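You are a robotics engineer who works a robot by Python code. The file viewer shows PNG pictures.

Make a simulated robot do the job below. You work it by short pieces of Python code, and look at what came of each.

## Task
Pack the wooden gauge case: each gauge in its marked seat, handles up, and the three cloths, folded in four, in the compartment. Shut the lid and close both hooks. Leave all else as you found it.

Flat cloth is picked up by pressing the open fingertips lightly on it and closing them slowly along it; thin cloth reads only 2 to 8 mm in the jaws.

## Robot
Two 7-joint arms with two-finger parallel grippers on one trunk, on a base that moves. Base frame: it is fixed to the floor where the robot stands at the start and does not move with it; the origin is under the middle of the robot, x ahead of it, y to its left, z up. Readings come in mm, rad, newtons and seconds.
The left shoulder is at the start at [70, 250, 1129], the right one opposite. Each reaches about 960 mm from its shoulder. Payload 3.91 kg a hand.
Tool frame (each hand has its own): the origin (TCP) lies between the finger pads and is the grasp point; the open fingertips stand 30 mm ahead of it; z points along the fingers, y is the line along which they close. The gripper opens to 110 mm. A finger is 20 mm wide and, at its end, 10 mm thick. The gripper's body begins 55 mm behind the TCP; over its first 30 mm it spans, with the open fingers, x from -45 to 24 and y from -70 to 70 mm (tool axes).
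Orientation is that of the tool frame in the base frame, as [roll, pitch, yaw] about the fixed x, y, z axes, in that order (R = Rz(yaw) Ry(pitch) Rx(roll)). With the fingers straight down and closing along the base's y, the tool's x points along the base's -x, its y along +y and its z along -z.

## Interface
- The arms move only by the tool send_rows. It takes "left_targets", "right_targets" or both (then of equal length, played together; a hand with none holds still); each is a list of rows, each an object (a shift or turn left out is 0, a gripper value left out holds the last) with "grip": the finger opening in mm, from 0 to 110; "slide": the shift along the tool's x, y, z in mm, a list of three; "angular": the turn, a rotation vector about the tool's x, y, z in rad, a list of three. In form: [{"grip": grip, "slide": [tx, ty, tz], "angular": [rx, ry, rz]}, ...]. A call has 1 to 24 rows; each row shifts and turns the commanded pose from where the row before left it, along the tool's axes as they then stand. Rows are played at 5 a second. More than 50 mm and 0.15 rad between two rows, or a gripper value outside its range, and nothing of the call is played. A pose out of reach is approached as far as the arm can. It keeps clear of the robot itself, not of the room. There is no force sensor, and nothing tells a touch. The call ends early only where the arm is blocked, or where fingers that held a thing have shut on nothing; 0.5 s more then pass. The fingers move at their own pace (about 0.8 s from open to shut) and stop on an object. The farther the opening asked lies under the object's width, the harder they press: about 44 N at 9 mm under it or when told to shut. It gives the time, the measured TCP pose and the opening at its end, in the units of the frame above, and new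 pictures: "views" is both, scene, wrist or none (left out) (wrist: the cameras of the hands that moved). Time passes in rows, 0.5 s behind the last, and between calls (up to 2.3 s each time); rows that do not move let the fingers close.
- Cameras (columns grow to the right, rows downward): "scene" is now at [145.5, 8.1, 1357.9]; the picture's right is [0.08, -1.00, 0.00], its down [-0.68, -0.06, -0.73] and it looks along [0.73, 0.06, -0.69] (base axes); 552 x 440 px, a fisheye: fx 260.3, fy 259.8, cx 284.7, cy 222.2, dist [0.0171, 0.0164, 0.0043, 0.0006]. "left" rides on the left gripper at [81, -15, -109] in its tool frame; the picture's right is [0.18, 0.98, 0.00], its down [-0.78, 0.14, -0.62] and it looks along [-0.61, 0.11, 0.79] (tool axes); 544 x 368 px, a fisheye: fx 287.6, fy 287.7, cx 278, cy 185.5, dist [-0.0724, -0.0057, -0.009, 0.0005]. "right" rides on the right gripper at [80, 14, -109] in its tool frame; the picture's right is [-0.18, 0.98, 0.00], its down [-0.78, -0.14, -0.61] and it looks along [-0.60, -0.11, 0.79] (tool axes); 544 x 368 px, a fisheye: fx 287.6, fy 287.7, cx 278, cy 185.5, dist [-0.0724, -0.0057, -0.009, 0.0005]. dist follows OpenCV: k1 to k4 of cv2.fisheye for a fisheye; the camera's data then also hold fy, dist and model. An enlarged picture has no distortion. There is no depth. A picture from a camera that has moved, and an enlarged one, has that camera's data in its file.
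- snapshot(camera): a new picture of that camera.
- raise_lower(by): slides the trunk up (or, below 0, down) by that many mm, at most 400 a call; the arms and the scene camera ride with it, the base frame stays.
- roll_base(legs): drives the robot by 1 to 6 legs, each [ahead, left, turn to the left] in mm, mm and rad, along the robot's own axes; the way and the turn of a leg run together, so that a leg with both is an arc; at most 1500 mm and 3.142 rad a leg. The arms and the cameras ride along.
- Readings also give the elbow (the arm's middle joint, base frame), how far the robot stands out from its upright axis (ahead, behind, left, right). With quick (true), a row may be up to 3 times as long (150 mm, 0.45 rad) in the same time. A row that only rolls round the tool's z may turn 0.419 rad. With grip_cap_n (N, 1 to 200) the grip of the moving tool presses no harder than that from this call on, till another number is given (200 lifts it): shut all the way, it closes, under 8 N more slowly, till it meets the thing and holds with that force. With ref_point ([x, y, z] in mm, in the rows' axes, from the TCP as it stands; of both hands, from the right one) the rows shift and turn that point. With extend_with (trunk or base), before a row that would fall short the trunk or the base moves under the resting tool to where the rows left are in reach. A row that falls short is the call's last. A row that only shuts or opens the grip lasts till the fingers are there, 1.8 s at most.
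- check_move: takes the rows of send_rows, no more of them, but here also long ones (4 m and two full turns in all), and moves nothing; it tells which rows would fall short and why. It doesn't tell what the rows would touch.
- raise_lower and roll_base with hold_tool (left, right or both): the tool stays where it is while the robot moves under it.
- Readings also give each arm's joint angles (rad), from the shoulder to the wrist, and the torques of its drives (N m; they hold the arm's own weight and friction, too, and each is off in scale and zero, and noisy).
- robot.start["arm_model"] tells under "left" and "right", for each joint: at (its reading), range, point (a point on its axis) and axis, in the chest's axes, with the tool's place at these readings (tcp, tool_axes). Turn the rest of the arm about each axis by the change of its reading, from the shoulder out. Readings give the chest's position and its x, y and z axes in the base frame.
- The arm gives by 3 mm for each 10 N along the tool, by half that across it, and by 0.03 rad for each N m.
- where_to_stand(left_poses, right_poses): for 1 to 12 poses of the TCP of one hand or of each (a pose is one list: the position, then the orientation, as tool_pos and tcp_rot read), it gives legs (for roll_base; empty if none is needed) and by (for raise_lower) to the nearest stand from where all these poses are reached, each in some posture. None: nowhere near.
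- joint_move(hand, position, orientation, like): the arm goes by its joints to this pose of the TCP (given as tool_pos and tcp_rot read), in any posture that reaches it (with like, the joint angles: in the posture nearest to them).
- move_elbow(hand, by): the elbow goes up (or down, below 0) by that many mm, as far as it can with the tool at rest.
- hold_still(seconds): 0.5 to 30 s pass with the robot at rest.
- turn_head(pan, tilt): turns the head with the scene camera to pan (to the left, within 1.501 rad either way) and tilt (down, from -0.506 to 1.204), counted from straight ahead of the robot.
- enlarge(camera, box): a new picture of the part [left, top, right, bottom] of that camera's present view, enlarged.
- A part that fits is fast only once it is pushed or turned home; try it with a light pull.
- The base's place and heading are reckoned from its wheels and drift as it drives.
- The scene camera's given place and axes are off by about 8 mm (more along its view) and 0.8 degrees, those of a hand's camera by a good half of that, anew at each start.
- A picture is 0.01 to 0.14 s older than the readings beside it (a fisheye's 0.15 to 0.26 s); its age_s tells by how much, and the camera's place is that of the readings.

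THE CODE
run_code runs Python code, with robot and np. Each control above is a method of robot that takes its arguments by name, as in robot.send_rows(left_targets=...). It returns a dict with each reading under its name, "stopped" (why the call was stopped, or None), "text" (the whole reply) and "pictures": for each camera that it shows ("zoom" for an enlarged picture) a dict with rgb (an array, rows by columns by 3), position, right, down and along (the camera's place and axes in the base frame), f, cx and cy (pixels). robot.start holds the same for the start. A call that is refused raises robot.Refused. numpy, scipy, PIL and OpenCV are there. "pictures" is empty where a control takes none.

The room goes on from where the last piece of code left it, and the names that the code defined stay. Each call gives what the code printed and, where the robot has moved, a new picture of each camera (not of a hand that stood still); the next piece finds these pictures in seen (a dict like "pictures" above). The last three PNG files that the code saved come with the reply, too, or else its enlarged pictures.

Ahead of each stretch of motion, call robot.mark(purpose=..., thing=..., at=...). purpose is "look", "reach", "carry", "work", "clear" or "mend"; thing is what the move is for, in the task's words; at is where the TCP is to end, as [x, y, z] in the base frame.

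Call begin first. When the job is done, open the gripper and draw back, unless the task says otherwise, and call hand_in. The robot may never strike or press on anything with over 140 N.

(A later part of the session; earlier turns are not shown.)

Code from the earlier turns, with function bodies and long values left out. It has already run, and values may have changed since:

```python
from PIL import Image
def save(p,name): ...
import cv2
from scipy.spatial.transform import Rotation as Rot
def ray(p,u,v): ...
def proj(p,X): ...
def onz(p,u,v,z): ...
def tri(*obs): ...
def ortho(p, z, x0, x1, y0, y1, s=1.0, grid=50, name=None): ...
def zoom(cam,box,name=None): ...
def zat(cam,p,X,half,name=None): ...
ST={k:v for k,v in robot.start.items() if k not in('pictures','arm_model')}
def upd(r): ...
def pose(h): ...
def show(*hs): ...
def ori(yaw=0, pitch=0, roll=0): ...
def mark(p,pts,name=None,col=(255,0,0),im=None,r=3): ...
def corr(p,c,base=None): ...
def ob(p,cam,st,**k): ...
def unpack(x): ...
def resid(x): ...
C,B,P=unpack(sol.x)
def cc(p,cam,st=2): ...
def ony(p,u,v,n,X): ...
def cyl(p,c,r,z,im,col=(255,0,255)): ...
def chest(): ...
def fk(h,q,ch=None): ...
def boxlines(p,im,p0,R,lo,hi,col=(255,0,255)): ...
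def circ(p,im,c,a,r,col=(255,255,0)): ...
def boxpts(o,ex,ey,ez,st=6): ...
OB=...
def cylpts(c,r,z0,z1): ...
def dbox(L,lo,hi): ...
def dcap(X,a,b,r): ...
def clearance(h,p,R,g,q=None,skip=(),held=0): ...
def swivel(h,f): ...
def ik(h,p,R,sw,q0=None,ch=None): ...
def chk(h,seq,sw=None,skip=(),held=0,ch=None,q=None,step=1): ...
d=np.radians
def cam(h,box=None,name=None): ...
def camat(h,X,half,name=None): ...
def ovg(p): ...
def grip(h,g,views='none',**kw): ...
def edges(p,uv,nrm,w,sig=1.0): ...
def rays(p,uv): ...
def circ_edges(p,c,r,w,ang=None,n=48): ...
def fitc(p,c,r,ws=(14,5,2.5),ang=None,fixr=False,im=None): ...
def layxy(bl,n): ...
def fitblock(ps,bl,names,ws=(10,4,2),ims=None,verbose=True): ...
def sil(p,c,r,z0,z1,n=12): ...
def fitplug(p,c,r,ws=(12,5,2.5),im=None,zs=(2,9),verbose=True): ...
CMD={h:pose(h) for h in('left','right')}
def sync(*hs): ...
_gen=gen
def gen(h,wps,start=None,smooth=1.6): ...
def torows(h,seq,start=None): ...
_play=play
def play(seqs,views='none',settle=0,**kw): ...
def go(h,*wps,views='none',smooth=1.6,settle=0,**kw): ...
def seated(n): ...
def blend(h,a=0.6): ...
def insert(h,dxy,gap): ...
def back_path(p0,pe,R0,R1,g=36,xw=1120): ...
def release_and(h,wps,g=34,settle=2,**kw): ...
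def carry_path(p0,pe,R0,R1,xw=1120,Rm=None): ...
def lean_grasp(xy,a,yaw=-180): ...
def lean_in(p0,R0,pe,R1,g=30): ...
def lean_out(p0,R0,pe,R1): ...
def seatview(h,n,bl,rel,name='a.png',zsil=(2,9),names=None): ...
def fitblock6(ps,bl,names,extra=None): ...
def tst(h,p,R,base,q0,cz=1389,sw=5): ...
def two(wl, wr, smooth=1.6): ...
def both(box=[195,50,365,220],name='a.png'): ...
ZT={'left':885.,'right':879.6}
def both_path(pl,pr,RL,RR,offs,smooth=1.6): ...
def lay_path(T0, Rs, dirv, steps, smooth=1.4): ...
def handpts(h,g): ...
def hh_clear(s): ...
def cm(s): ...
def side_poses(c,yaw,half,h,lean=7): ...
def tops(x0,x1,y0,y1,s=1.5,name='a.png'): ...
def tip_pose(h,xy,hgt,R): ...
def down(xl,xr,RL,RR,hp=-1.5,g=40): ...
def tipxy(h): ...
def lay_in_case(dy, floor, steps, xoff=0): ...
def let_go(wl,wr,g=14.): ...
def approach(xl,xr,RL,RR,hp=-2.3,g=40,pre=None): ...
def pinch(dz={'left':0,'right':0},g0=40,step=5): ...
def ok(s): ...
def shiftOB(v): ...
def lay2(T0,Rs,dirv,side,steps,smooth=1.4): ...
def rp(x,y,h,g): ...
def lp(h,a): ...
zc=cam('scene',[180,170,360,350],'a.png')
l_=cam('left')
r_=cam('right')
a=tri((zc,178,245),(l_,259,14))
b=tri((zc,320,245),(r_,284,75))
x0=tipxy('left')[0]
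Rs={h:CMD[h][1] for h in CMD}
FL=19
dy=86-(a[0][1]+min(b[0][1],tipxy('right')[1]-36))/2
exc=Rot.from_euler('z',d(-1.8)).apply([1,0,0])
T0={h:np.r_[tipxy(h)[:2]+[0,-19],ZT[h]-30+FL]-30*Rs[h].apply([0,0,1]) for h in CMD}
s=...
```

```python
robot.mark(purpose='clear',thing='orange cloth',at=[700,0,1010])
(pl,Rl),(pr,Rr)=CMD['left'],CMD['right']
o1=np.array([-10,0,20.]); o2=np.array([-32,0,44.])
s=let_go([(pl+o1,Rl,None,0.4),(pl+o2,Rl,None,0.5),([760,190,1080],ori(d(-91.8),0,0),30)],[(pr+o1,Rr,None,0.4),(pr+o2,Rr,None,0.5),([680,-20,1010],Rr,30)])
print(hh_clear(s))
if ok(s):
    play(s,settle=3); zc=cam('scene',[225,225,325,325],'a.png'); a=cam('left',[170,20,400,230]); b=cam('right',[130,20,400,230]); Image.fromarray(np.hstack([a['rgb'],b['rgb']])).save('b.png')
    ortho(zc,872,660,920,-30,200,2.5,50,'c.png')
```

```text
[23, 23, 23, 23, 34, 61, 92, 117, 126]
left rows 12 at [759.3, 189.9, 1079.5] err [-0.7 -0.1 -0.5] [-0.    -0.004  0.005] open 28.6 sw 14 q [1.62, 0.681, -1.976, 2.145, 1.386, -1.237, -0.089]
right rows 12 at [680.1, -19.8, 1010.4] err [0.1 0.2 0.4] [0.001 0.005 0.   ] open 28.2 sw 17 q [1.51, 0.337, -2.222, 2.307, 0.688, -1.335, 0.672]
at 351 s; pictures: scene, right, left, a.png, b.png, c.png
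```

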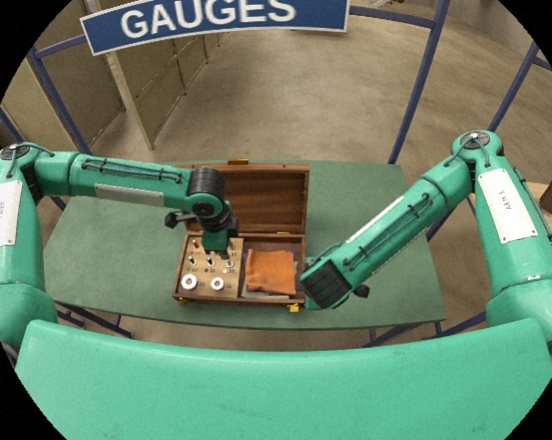

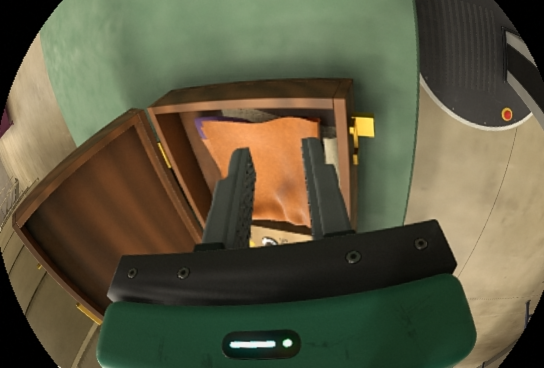

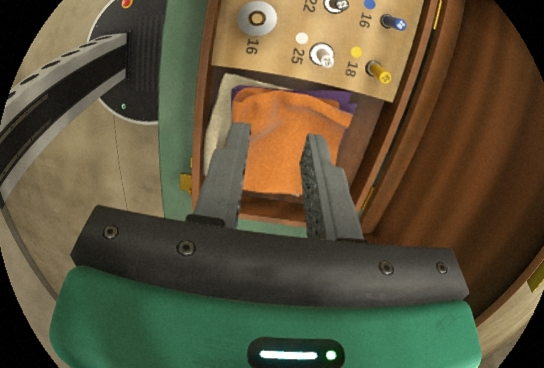

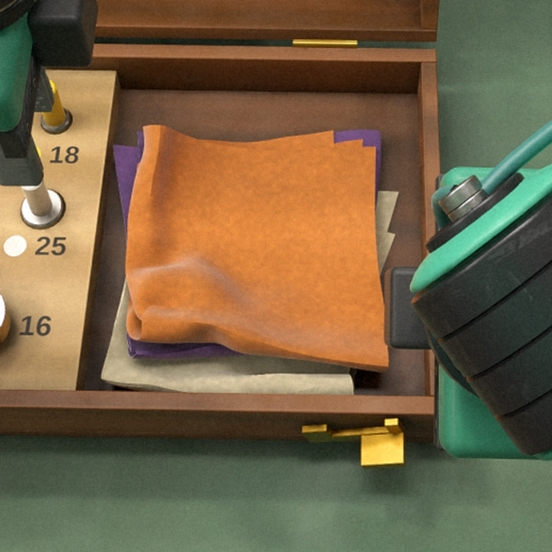

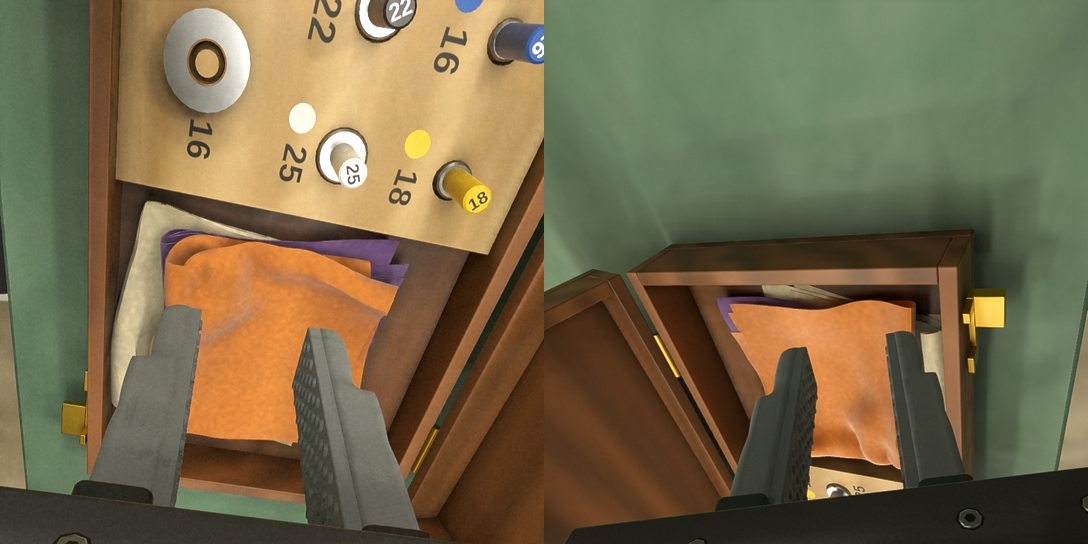

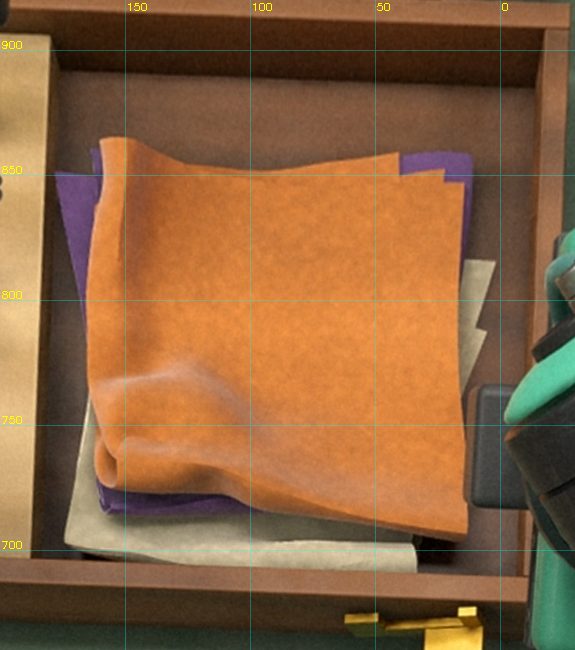

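```python
print('lip end',tri((zc,145,127),(a,397,289)),tri((zc,160,125),(a,391,312)))
print('orange near right corner',tri((zc,388,368),(b,371,306)))
print('orange far right',tri((zc,376,147),(b,182,303)))
zt=cam('scene',[215,145,265,180],'a.png')
zl=cam('left',[470,230,544,320],'b.png'); zr=cam('right',[20,250,120,350],'c.png')
```

```text
lip end (array([850.568, 155.304, 896.036]), array([0.7, 0.7])) (array([847.819, 145.033, 904.407]), array([1.4, 1.4]))
orange near right corner (array([698.943,  13.927, 882.494]), array([2.8, 2.8]))
orange far right (array([846.85 ,  14.559, 869.   ]), array([1.3, 1.3]))
at 351 s; pictures: a.png, b.png, c.png
```

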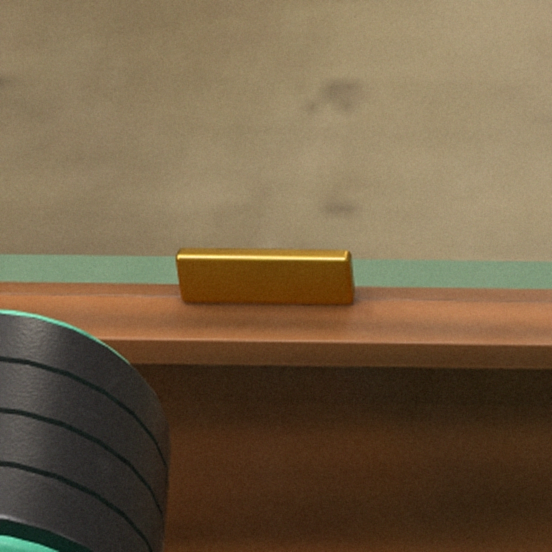

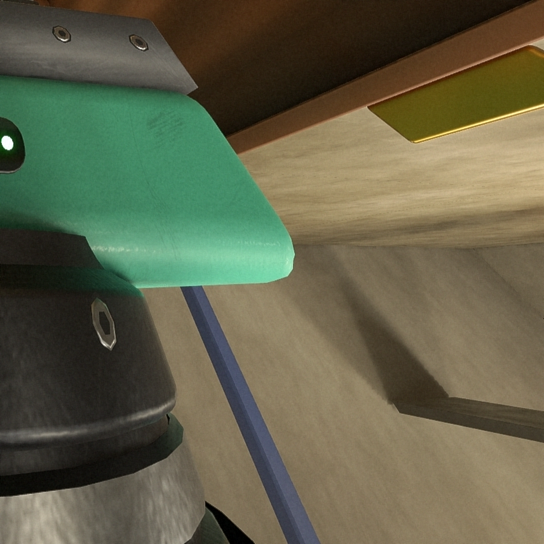

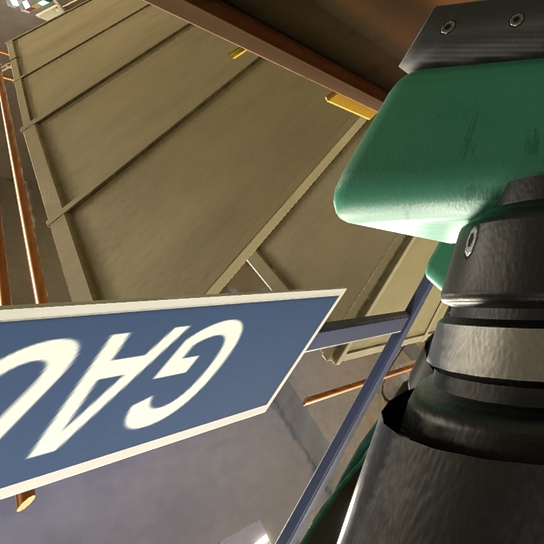

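```python
za=cam('left',[225,70,365,170],'a.png'); zb=cam('right',[235,150,325,240],'b.png'); zs=cam('scene',[236,242,282,296],'c.png')
```

```text
at 351 s; pictures: a.png, b.png, c.png
```

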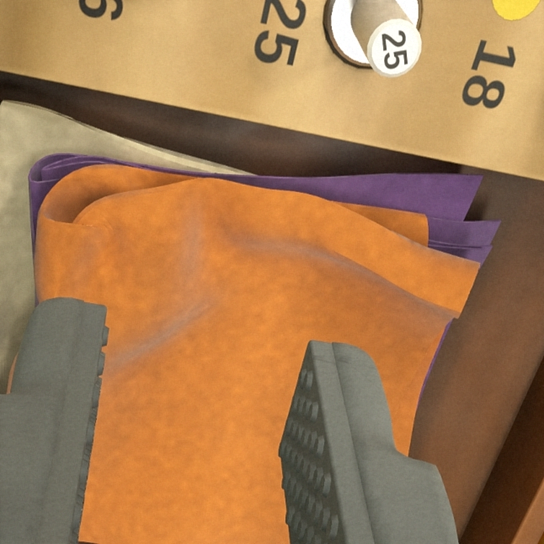

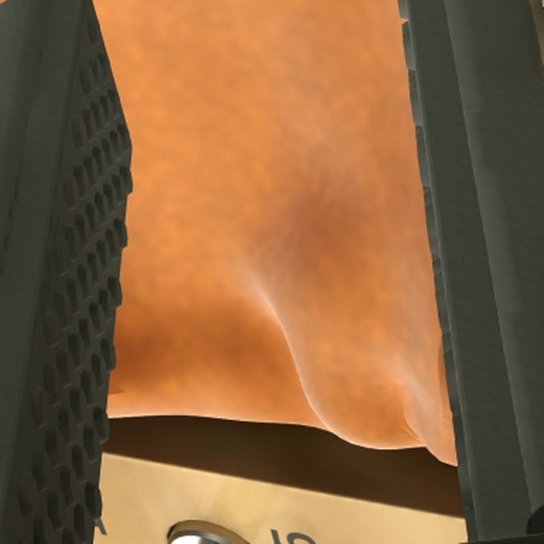

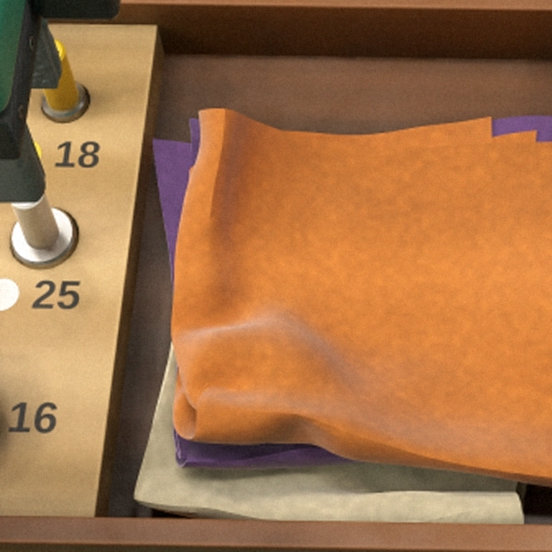

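```python
robot.mark(purpose='mend',thing='orange cloth',at=[805,125,906])
blend('left'); Rv=ori(d(-91.8))
def lt(x,y,h): return tip_pose('left',[x,y],10+h,Rv)
s={'left':gen('left',[(lt(805,105,60),Rv,44),(lt(805,105,25),Rv,44,0.4),(lt(805,105,11),Rv,44,0.15),(lt(805.5,123,11),Rv,44,0.12)],smooth=1.0)}
print(min(clearance('left',p,R,g)[0] for p,R,g in s['left']),min(hh_clear({'left':s['left'],'right':[(*CMD['right'],30)]})))
if ok(s): play(s,settle=3); za=cam('left',[130,0,430,230],'a.png'); zs=cam('scene',[225,225,325,325],'c.png')
```

```text
(52.9, 'case', 'fing') 61
left rows 15 at [804.8, 122.1, 906.2] err [-0.7 -0.9  0.2] [0.002 0.004 0.001] open 43.5 sw 14 q [1.328, 0.394, -2.053, 1.696, 1.232, -1.049, -0.134]
at 354 s; pictures: scene, left, a.png, c.png
```

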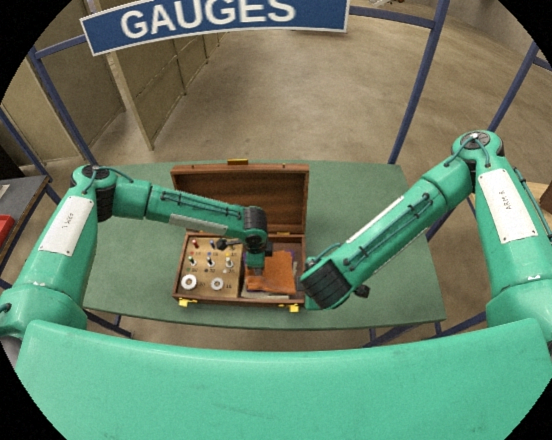

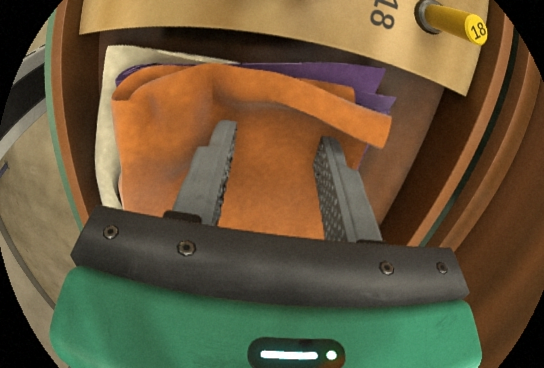

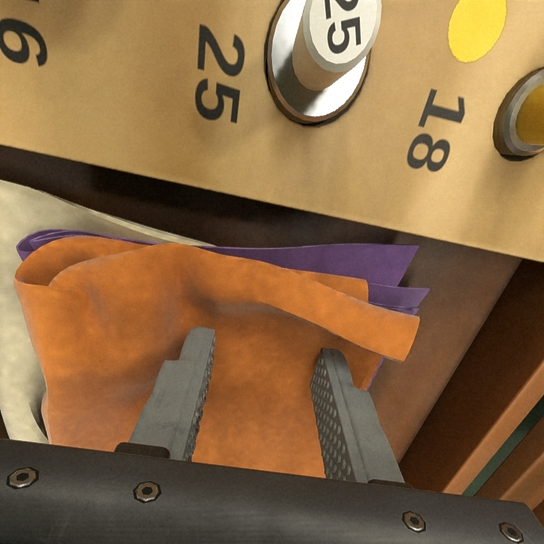

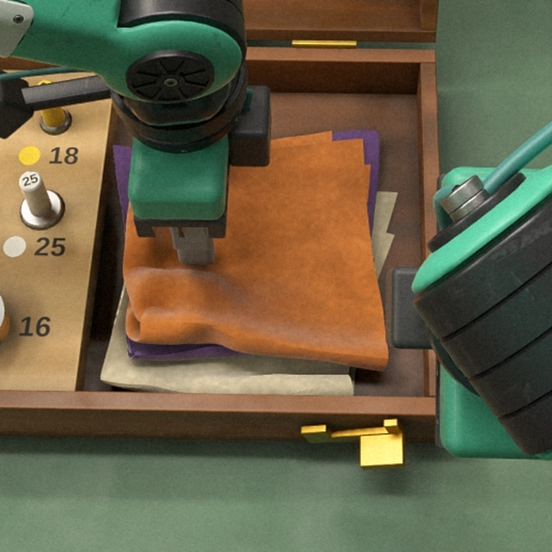

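```python
print(pose('left'), pose('right'))
print(CMD['left'] if 'left' in CMD else CMD)
import inspect
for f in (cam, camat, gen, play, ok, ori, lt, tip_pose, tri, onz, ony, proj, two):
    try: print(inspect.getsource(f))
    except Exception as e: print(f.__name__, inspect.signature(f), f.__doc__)
s=cam('scene',file='s.png')
l=cam('left',file='l.png')
r=cam('right',file='r.png')
```

```text
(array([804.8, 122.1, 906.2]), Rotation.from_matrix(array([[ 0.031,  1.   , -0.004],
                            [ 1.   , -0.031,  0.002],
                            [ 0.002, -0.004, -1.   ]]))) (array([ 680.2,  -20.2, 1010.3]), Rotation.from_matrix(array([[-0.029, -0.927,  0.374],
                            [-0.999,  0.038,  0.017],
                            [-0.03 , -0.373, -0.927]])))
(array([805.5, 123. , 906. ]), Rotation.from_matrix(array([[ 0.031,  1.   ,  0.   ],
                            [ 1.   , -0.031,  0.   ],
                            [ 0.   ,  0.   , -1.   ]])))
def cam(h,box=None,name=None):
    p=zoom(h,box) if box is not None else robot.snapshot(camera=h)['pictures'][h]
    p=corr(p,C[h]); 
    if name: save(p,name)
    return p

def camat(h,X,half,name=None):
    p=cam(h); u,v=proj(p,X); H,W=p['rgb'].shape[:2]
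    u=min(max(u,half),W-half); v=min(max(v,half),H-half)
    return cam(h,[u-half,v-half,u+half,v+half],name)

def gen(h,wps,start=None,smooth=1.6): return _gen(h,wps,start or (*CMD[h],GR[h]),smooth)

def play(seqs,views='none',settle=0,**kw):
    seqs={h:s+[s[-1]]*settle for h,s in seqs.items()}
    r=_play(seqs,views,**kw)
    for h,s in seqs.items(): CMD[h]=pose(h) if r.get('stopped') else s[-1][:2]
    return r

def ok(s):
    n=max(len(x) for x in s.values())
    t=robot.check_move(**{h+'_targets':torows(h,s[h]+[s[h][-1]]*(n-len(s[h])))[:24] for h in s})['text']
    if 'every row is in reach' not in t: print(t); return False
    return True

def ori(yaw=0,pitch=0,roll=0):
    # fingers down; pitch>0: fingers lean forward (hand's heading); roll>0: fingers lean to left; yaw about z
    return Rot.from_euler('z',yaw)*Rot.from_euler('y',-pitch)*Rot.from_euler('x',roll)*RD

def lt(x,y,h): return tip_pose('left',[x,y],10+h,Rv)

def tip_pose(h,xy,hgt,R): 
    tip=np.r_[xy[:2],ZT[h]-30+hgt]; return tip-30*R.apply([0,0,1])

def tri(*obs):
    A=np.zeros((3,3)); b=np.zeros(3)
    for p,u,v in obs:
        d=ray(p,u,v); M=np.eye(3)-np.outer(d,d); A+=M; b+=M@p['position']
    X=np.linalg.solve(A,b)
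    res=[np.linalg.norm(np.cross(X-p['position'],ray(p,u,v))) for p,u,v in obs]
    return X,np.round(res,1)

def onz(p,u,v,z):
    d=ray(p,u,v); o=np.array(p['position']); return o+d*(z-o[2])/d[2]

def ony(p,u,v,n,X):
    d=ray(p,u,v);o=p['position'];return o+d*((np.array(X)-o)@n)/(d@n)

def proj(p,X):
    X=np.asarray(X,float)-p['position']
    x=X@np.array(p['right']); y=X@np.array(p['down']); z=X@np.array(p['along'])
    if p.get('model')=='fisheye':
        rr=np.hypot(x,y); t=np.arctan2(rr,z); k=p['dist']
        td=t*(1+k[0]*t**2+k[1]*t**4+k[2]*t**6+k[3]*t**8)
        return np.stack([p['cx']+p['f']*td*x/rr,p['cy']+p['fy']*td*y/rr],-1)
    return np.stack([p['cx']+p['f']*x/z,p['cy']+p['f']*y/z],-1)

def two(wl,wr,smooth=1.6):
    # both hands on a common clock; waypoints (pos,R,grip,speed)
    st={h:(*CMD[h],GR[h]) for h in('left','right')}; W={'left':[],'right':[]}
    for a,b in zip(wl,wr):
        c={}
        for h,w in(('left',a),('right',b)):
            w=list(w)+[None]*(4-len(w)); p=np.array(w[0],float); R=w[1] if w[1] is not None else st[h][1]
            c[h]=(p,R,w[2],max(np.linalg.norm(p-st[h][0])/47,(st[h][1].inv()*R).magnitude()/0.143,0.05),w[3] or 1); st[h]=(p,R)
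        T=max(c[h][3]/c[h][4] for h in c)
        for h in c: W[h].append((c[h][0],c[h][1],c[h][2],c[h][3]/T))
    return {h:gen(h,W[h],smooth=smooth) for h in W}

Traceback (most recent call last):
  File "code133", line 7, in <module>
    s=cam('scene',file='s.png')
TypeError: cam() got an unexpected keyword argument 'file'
at 354 s; pictures: none, as the robot has not moved
```

```python
s=cam('scene',None,'s.png')
l=cam('left',None,'l.png')
r=cam('right',None,'r.png')
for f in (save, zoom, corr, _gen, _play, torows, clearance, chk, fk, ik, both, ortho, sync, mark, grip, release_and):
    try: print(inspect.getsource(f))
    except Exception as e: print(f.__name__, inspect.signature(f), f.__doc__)
print(OB)
print(P)
```

```text
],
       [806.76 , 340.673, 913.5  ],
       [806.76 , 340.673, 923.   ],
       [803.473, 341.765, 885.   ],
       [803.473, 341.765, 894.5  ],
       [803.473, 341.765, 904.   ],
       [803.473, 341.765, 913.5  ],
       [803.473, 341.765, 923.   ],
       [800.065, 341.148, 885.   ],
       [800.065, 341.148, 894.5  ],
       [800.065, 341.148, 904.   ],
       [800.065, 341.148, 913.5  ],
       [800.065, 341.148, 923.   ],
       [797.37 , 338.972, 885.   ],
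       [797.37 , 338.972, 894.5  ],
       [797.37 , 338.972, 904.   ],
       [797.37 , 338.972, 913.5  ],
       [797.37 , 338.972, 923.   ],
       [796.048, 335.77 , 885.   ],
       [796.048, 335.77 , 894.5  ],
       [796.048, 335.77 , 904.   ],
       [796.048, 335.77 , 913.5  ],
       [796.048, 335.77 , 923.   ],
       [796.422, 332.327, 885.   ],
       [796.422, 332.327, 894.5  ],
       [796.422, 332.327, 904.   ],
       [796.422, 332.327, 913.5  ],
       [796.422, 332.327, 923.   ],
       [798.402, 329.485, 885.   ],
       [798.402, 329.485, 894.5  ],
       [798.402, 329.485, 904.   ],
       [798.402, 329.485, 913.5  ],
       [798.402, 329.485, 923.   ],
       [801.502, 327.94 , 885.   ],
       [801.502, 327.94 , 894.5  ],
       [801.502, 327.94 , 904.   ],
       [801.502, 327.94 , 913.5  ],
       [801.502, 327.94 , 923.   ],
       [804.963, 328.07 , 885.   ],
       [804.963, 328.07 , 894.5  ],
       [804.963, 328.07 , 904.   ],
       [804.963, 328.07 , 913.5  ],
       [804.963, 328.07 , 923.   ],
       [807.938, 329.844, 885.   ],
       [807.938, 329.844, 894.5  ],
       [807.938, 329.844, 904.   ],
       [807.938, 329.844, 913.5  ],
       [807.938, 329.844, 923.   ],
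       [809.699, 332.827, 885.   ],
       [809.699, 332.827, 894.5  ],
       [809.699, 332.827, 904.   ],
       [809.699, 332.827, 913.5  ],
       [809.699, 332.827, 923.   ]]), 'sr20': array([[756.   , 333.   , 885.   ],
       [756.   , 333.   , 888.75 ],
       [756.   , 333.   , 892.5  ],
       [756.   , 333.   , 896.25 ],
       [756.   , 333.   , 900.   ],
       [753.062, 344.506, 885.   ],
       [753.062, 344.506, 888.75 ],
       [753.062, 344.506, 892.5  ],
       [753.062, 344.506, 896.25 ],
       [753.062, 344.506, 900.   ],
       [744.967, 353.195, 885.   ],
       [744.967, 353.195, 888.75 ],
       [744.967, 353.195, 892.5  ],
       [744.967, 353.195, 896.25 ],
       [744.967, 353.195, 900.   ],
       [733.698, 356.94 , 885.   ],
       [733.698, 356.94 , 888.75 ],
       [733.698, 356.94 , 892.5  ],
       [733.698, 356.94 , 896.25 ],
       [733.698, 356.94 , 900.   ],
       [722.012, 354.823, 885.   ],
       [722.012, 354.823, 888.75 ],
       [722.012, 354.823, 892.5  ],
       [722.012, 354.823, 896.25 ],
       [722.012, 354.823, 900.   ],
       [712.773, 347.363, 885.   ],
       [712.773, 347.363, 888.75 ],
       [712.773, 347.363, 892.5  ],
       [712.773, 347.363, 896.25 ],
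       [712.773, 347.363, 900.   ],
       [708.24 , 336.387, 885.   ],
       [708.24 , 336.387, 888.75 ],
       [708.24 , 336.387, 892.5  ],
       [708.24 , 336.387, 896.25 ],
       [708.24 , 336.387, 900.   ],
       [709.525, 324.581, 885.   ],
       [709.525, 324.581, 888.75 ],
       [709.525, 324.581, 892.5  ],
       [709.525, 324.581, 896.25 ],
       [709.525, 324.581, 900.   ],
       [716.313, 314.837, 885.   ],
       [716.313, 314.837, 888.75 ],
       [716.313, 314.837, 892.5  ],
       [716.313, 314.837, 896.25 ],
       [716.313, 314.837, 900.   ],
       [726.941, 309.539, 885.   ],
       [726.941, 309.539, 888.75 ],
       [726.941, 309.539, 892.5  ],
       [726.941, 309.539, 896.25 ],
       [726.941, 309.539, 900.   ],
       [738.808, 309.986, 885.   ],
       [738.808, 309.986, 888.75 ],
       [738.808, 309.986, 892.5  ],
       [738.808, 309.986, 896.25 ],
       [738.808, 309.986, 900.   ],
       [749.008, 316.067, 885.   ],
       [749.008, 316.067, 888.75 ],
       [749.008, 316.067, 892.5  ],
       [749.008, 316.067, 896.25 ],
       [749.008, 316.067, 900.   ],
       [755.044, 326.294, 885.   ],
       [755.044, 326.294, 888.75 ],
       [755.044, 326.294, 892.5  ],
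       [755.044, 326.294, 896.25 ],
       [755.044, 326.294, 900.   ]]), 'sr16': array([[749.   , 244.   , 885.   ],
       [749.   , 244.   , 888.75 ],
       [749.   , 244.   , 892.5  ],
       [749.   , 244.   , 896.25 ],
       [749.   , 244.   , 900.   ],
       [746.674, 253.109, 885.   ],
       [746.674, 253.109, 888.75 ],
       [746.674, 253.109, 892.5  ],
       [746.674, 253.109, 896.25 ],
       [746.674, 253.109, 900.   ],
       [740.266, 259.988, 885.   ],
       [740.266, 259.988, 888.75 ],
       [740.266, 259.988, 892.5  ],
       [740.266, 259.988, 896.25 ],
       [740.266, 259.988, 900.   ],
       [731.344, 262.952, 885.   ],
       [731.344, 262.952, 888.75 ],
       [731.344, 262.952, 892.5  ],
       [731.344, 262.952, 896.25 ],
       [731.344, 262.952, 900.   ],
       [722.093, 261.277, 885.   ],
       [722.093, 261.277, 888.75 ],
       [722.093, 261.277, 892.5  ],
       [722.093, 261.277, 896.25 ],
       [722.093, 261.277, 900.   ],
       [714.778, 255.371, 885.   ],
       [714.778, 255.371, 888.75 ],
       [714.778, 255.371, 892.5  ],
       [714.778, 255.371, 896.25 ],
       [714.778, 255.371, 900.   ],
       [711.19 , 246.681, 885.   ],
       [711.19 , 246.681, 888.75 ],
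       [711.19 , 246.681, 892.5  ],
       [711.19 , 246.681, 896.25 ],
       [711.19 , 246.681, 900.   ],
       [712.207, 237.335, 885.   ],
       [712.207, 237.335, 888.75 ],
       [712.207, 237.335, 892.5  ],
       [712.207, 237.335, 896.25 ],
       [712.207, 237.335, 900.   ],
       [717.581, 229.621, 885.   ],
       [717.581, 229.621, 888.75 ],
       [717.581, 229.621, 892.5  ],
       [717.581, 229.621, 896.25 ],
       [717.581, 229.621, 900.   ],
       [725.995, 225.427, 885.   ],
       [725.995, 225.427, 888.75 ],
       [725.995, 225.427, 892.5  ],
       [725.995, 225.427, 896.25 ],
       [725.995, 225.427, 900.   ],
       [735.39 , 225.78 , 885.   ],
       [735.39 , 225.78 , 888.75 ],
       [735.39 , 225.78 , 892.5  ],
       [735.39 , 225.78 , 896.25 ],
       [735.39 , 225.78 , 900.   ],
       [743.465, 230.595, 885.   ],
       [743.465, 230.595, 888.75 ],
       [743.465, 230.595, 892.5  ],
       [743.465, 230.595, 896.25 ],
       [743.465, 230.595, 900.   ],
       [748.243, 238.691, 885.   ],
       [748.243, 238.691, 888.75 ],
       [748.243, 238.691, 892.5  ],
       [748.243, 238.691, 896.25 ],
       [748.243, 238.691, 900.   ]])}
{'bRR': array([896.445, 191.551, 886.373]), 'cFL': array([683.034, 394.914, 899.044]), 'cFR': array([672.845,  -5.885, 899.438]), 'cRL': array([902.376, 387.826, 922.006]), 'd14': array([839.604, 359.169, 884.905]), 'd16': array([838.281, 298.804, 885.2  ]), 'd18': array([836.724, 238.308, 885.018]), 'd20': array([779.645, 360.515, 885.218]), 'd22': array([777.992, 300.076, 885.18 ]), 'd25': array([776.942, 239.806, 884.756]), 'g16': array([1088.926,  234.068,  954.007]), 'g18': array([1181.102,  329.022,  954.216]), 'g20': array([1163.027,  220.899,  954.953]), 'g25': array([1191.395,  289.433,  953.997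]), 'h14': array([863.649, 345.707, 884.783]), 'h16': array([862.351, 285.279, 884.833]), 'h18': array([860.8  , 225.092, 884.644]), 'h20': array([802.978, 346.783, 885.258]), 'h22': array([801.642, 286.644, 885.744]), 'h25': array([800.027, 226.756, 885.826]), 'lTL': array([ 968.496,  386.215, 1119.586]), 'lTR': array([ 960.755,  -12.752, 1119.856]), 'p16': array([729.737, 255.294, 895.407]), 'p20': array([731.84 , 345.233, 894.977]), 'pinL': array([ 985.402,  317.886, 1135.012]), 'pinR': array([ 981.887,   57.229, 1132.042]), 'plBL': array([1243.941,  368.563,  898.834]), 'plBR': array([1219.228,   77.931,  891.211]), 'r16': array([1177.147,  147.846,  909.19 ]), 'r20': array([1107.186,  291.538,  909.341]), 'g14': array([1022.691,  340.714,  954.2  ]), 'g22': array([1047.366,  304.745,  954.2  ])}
at 354 s; pictures: s.png, l.png, r.png
```

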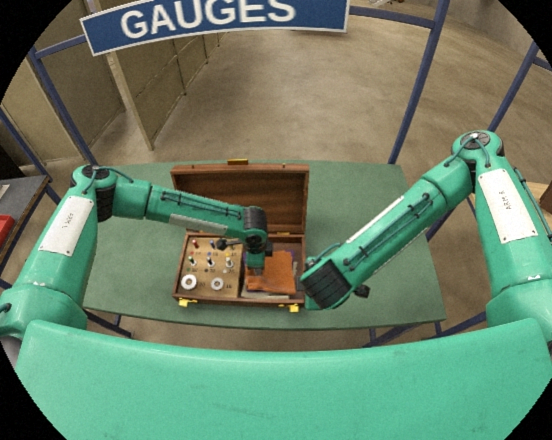

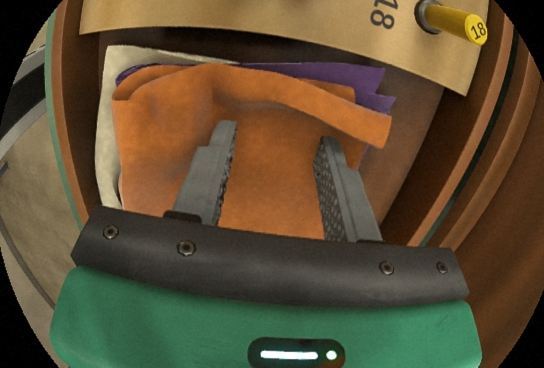

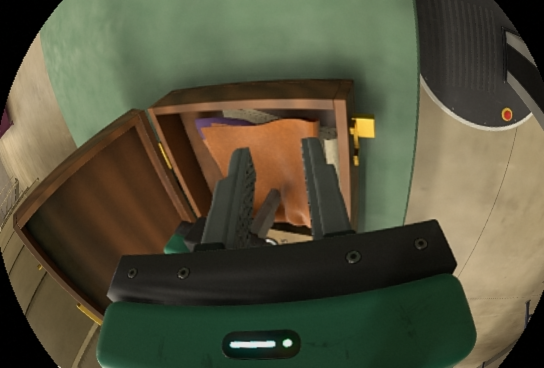

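```python
zl=cam('left',[90,10,430,240],'zl.png')
zr=cam('right',[180,90,380,250],'zr.png')
zs=cam('scene',[225,235,315,310],'zs.png')
print({k:v.shape for k,v in OB.items()})
```

```text
{'lid': (6846, 3), 'case': (3816, 3), 's18': (65, 3), 's25': (65, 3), 's16': (65, 3), 's22': (65, 3), 's14': (65, 3), 's20': (65, 3), 'sr20': (65, 3), 'sr16': (65, 3)}
at 354 s; pictures: zl.png, zr.png, zs.png
```

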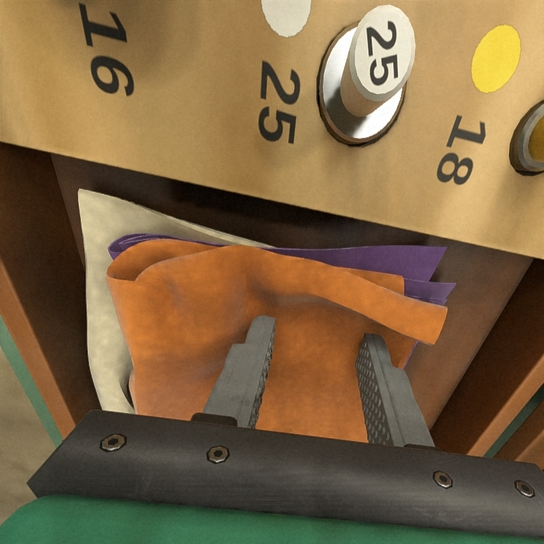

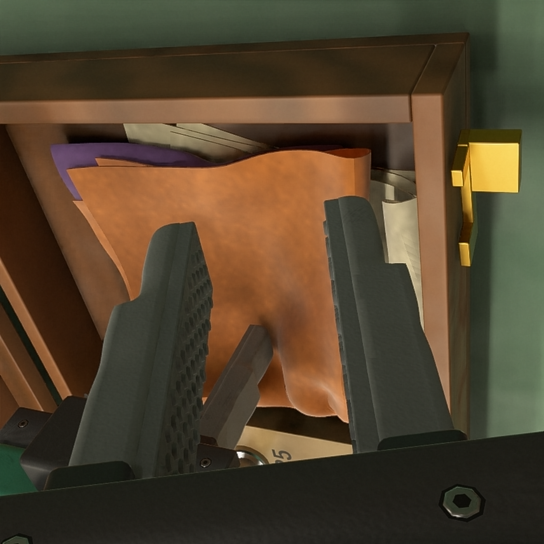

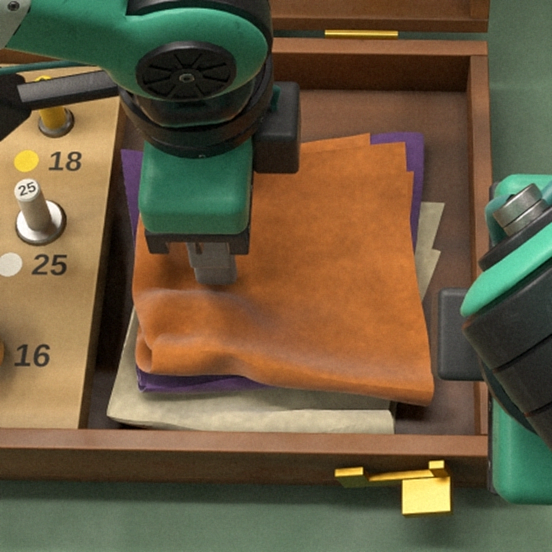

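```python
w=[(lt(806,124,17),Rv,60,0.25),(lt(806,130,18),Rv,76,0.2),(lt(806,152,16),Rv,76,0.25),(lt(806,154,9),Rv,76,0.15)]
s1=gen('left',w,smooth=1.0)
s2=gen('left',[(lt(806,154,40),Rv,76,0.5),([800,160,1020],Rv,60,0.8)],start=s1[-1])
chk('left',s1+s2)
print(len(s1),len(s2))
if ok({'left':s1+s2}):
    robot.mark(purpose='work',thing='orange cloth',at=[float(v) for v in s1[-1][0]])
    play({'left':s1},settle=1)
    zl=cam('left',[90,10,430,240],'zl.png')
    robot.mark(purpose='clear',thing='orange cloth',at=[800,160,1020])
    play({'left':s2},settle=3)
    zr=cam('right',[180,90,380,250],'zr.png')
    zs=cam('scene',[215,225,315,310],'zs.png')
```

```text
min [((37.2, 'case', 'fing'), 4, np.float64(0.0)), ((37.2, 'case', 'fing'), 5, np.float64(0.0)), ((37.6, 'case', 'fing'), 6, np.float64(0.0))] max ikerr 0.0 q [ 1.52  0.56 -1.99  1.94  1.35 -1.17 -0.15]
6 6
left rows 7 at [805.7, 153.1, 904.3] err [-0.3 -0.9  0.3] [ 0.     0.005 -0.001] open 75.5 sw 16 q [1.34, 0.461, -2.075, 1.726, 1.227, -1.023, -0.166]
left rows 9 at [799.8, 159.7, 1020.6] err [-0.2 -0.3  0.6] [-0.003  0.002 -0.002] open 59.2 sw 15 q [1.522, 0.555, -2.004, 1.937, 1.354, -1.159, -0.148]
at 358 s; pictures: scene, left, zl.png, zr.png, zs.png
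```

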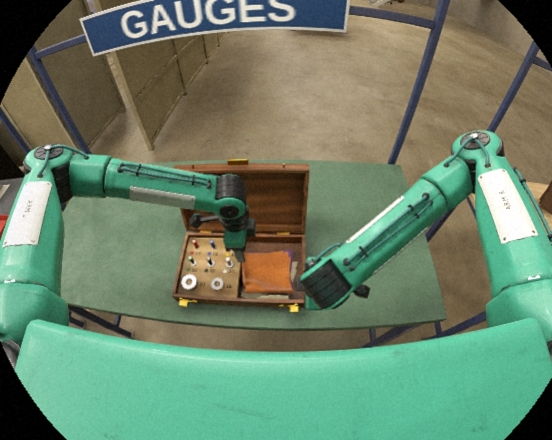

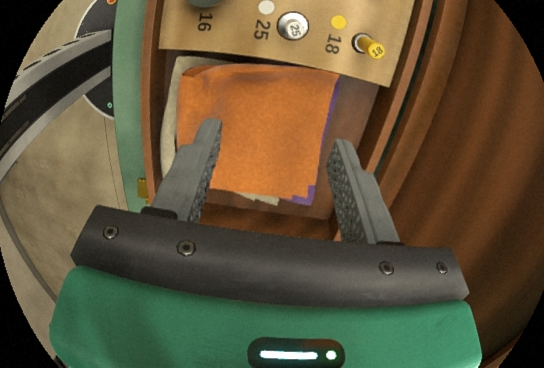

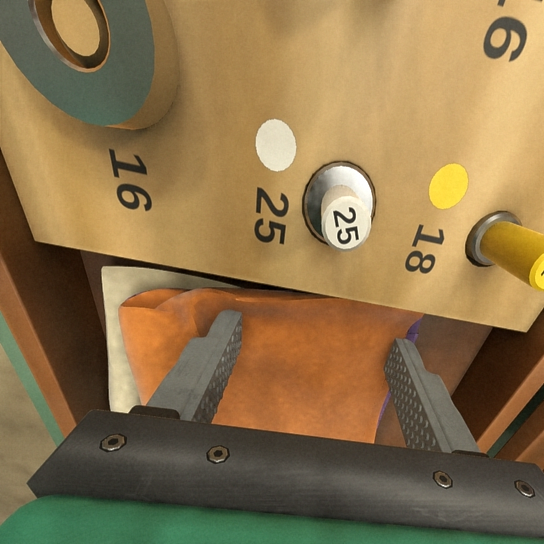

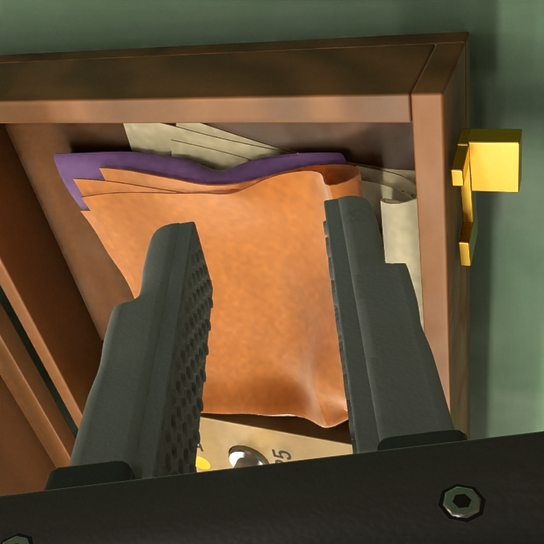

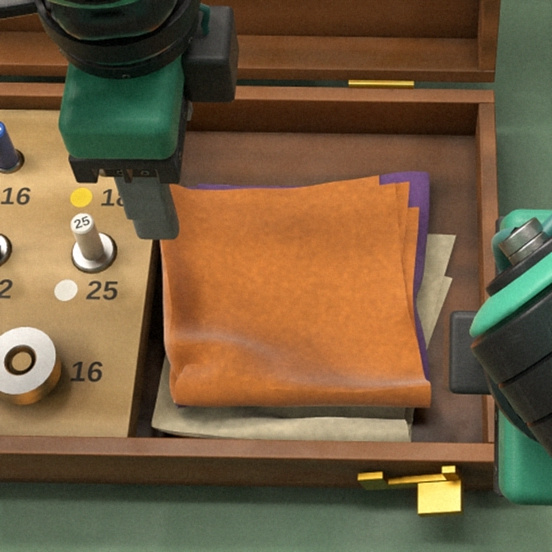

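```python
ZT_s=cam('scene',[205,140,270,192],'zt.png')
ZC_s=cam('scene',[160,145,320,320],'zc.png')
ZT_r=cam('right',[0,200,170,368],'ztr.png')
print(ZT_s['position'],ZT_r['position'],ZT_s['rgb'].shape,ZC_s['rgb'].shape,ZT_r['rgb'].shape)
```

```text
[ 442.385   57.16  1609.302] [ 623.765 -108.785 1103.254] (552, 552, 3) (552, 552, 3) (544, 544, 3)
at 358 s; pictures: zt.png, zc.png, ztr.png
```

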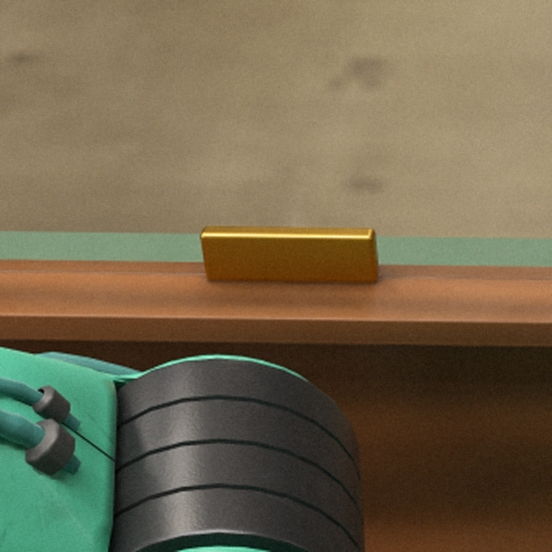

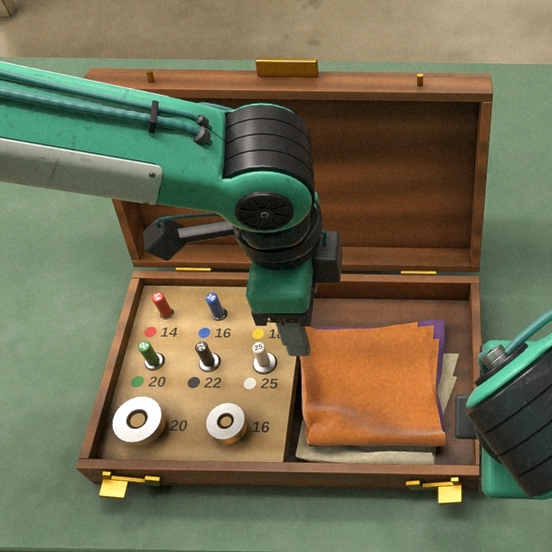

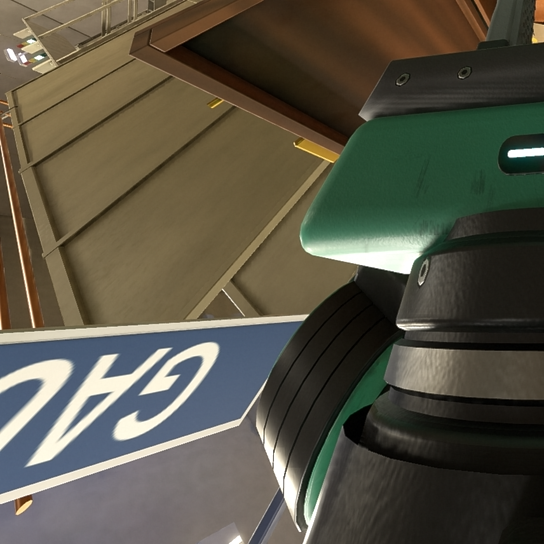

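```python
def grid(p,name,step=50,scale=2):
    im=cv2.resize(np.ascontiguousarray(p['rgb']),None,fx=scale,fy=scale,interpolation=cv2.INTER_CUBIC)
    H,W=p['rgb'].shape[:2]; o=im.copy()
    for u in range(0,W,step):
        cv2.line(o,(int(u*scale+scale/2),0),(int(u*scale+scale/2),H*scale),(0,255,255),1)
    for v in range(0,H,step):
        cv2.line(o,(0,int(v*scale+scale/2)),(W*scale,int(v*scale+scale/2)),(0,255,255),1)
    im=cv2.addWeighted(im,0.78,o,0.22,0)
    for u in range(0,W,step): cv2.putText(im,str(u),(u*scale+3,12),0,0.4,(255,255,0),1)
    for v in range(0,H,step): cv2.putText(im,str(v),(2,v*scale-3),0,0.4,(255,255,0),1)
    Image.fromarray(im).save(name)
A1=cam('scene',[222,148,322,248]); grid(A1,'a1.png')
A2=cam('scene',[160,222,260,322]); grid(A2,'a2.png')
A3=cam('scene',[232,222,332,322]); grid(A3,'a3.png')
```

```text
at 358 s; pictures: a1.png, a2.png, a3.png
```

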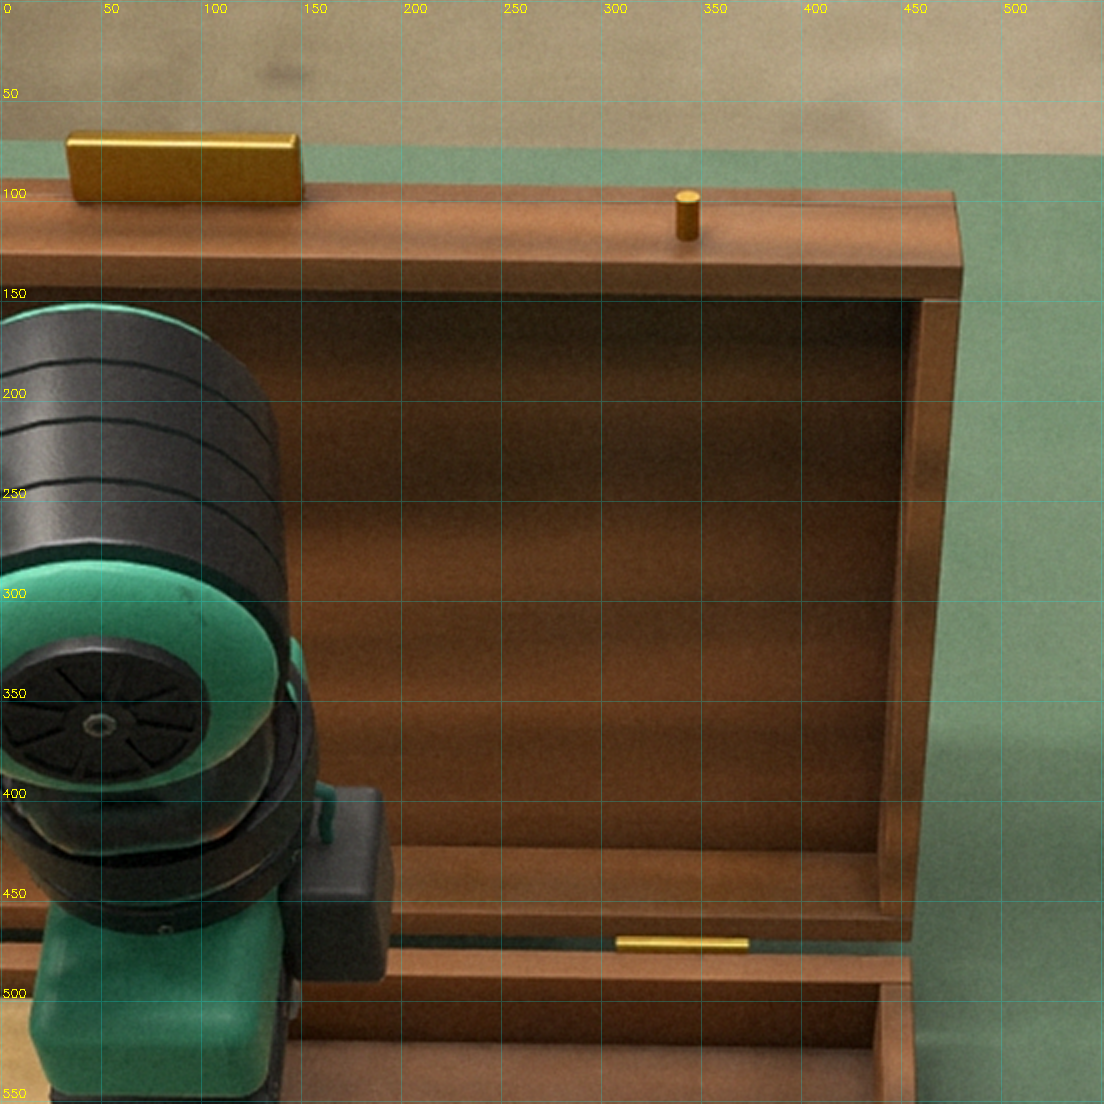

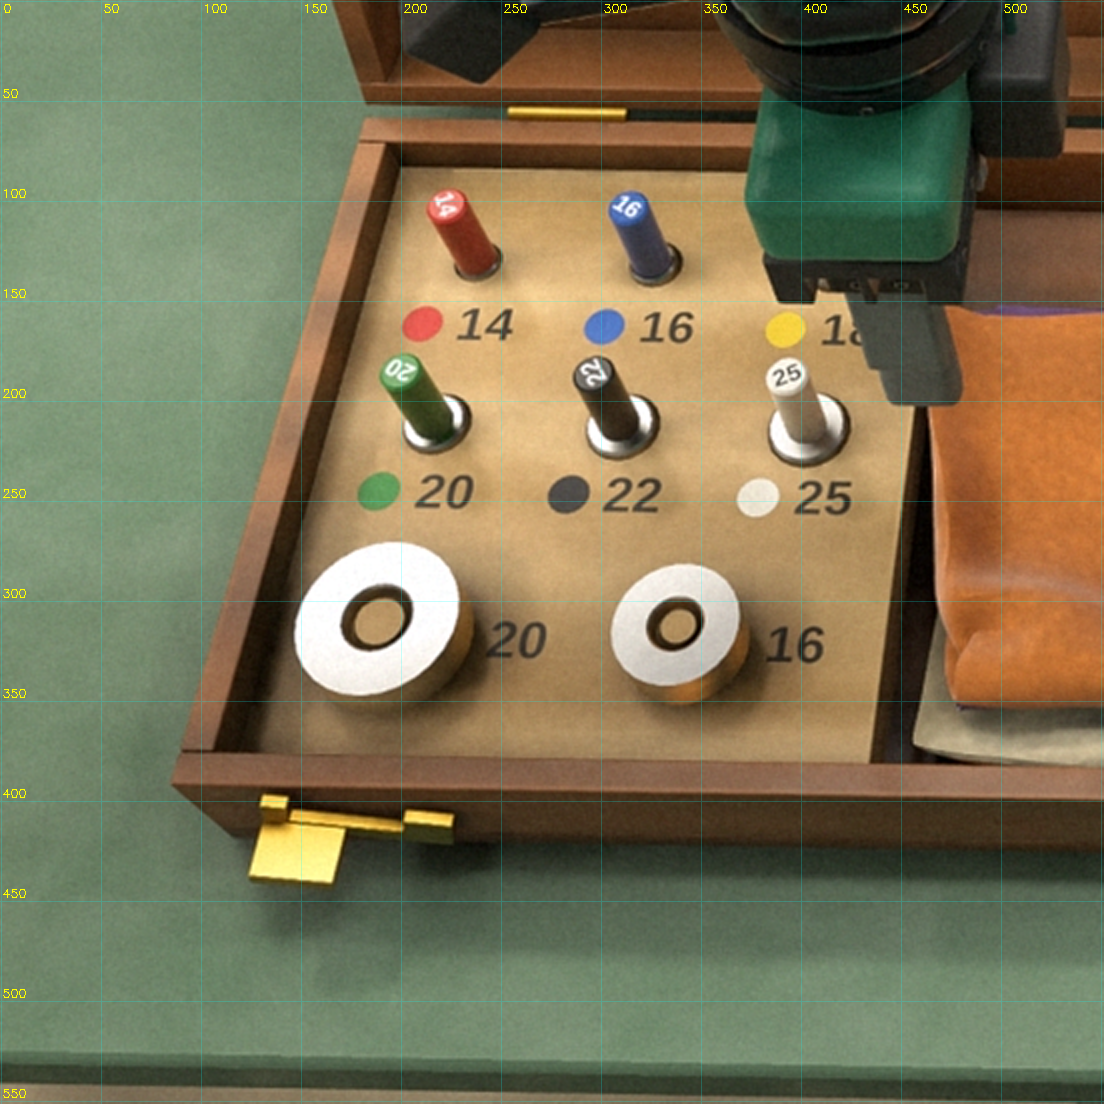

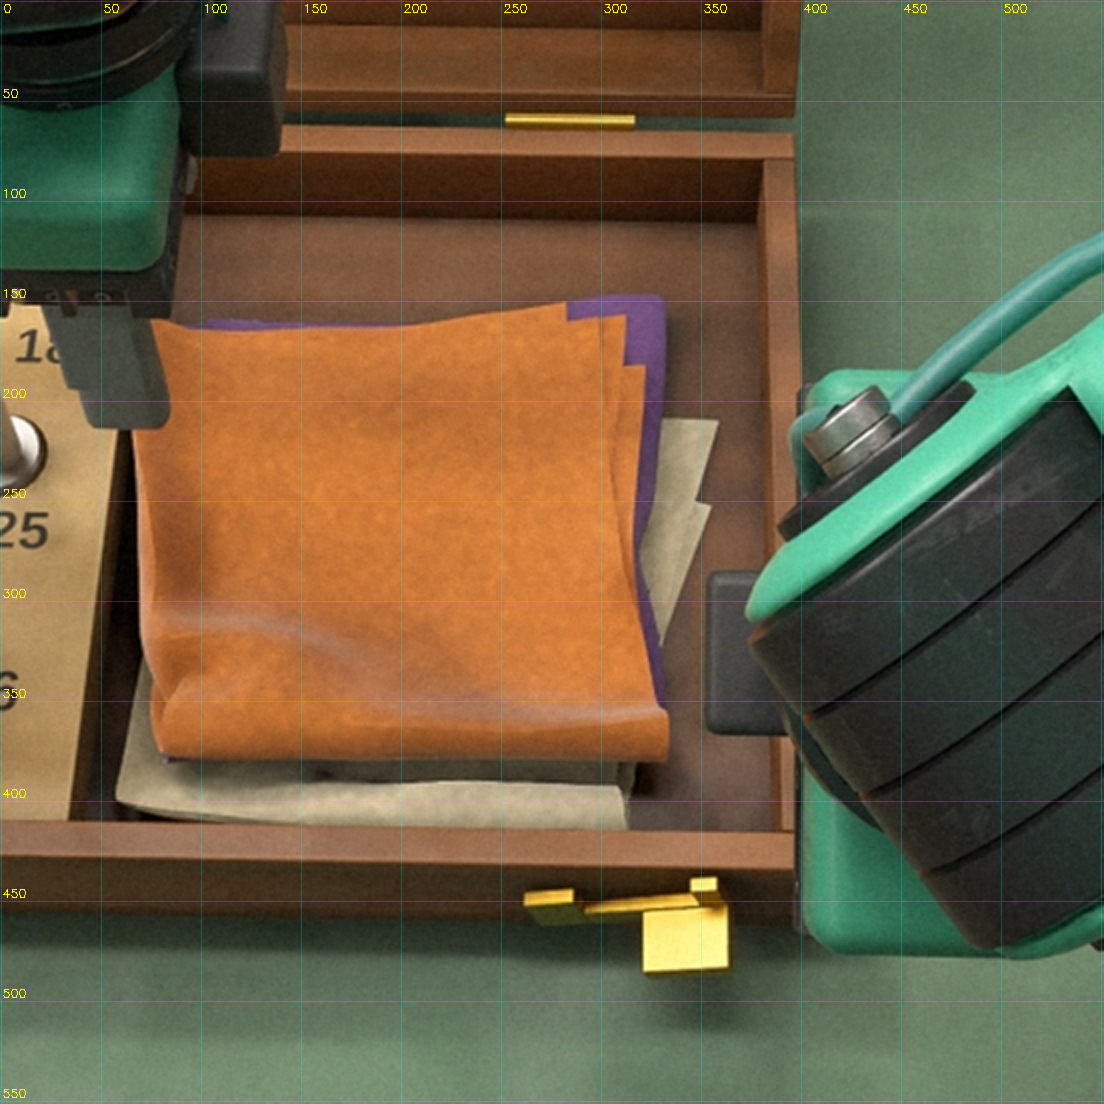

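```python
B1=cam('right',[5,195,135,335]); grid(B1,'b1.png')
B2=cam('right',[110,75,230,195]); grid(B2,'b2.png')
B3=cam('right',[300,70,410,180]); grid(B3,'b3.png')
print(B1['rgb'].shape)
```

```text
(544, 544, 3)
at 358 s; pictures: b1.png, b2.png, b3.png
```

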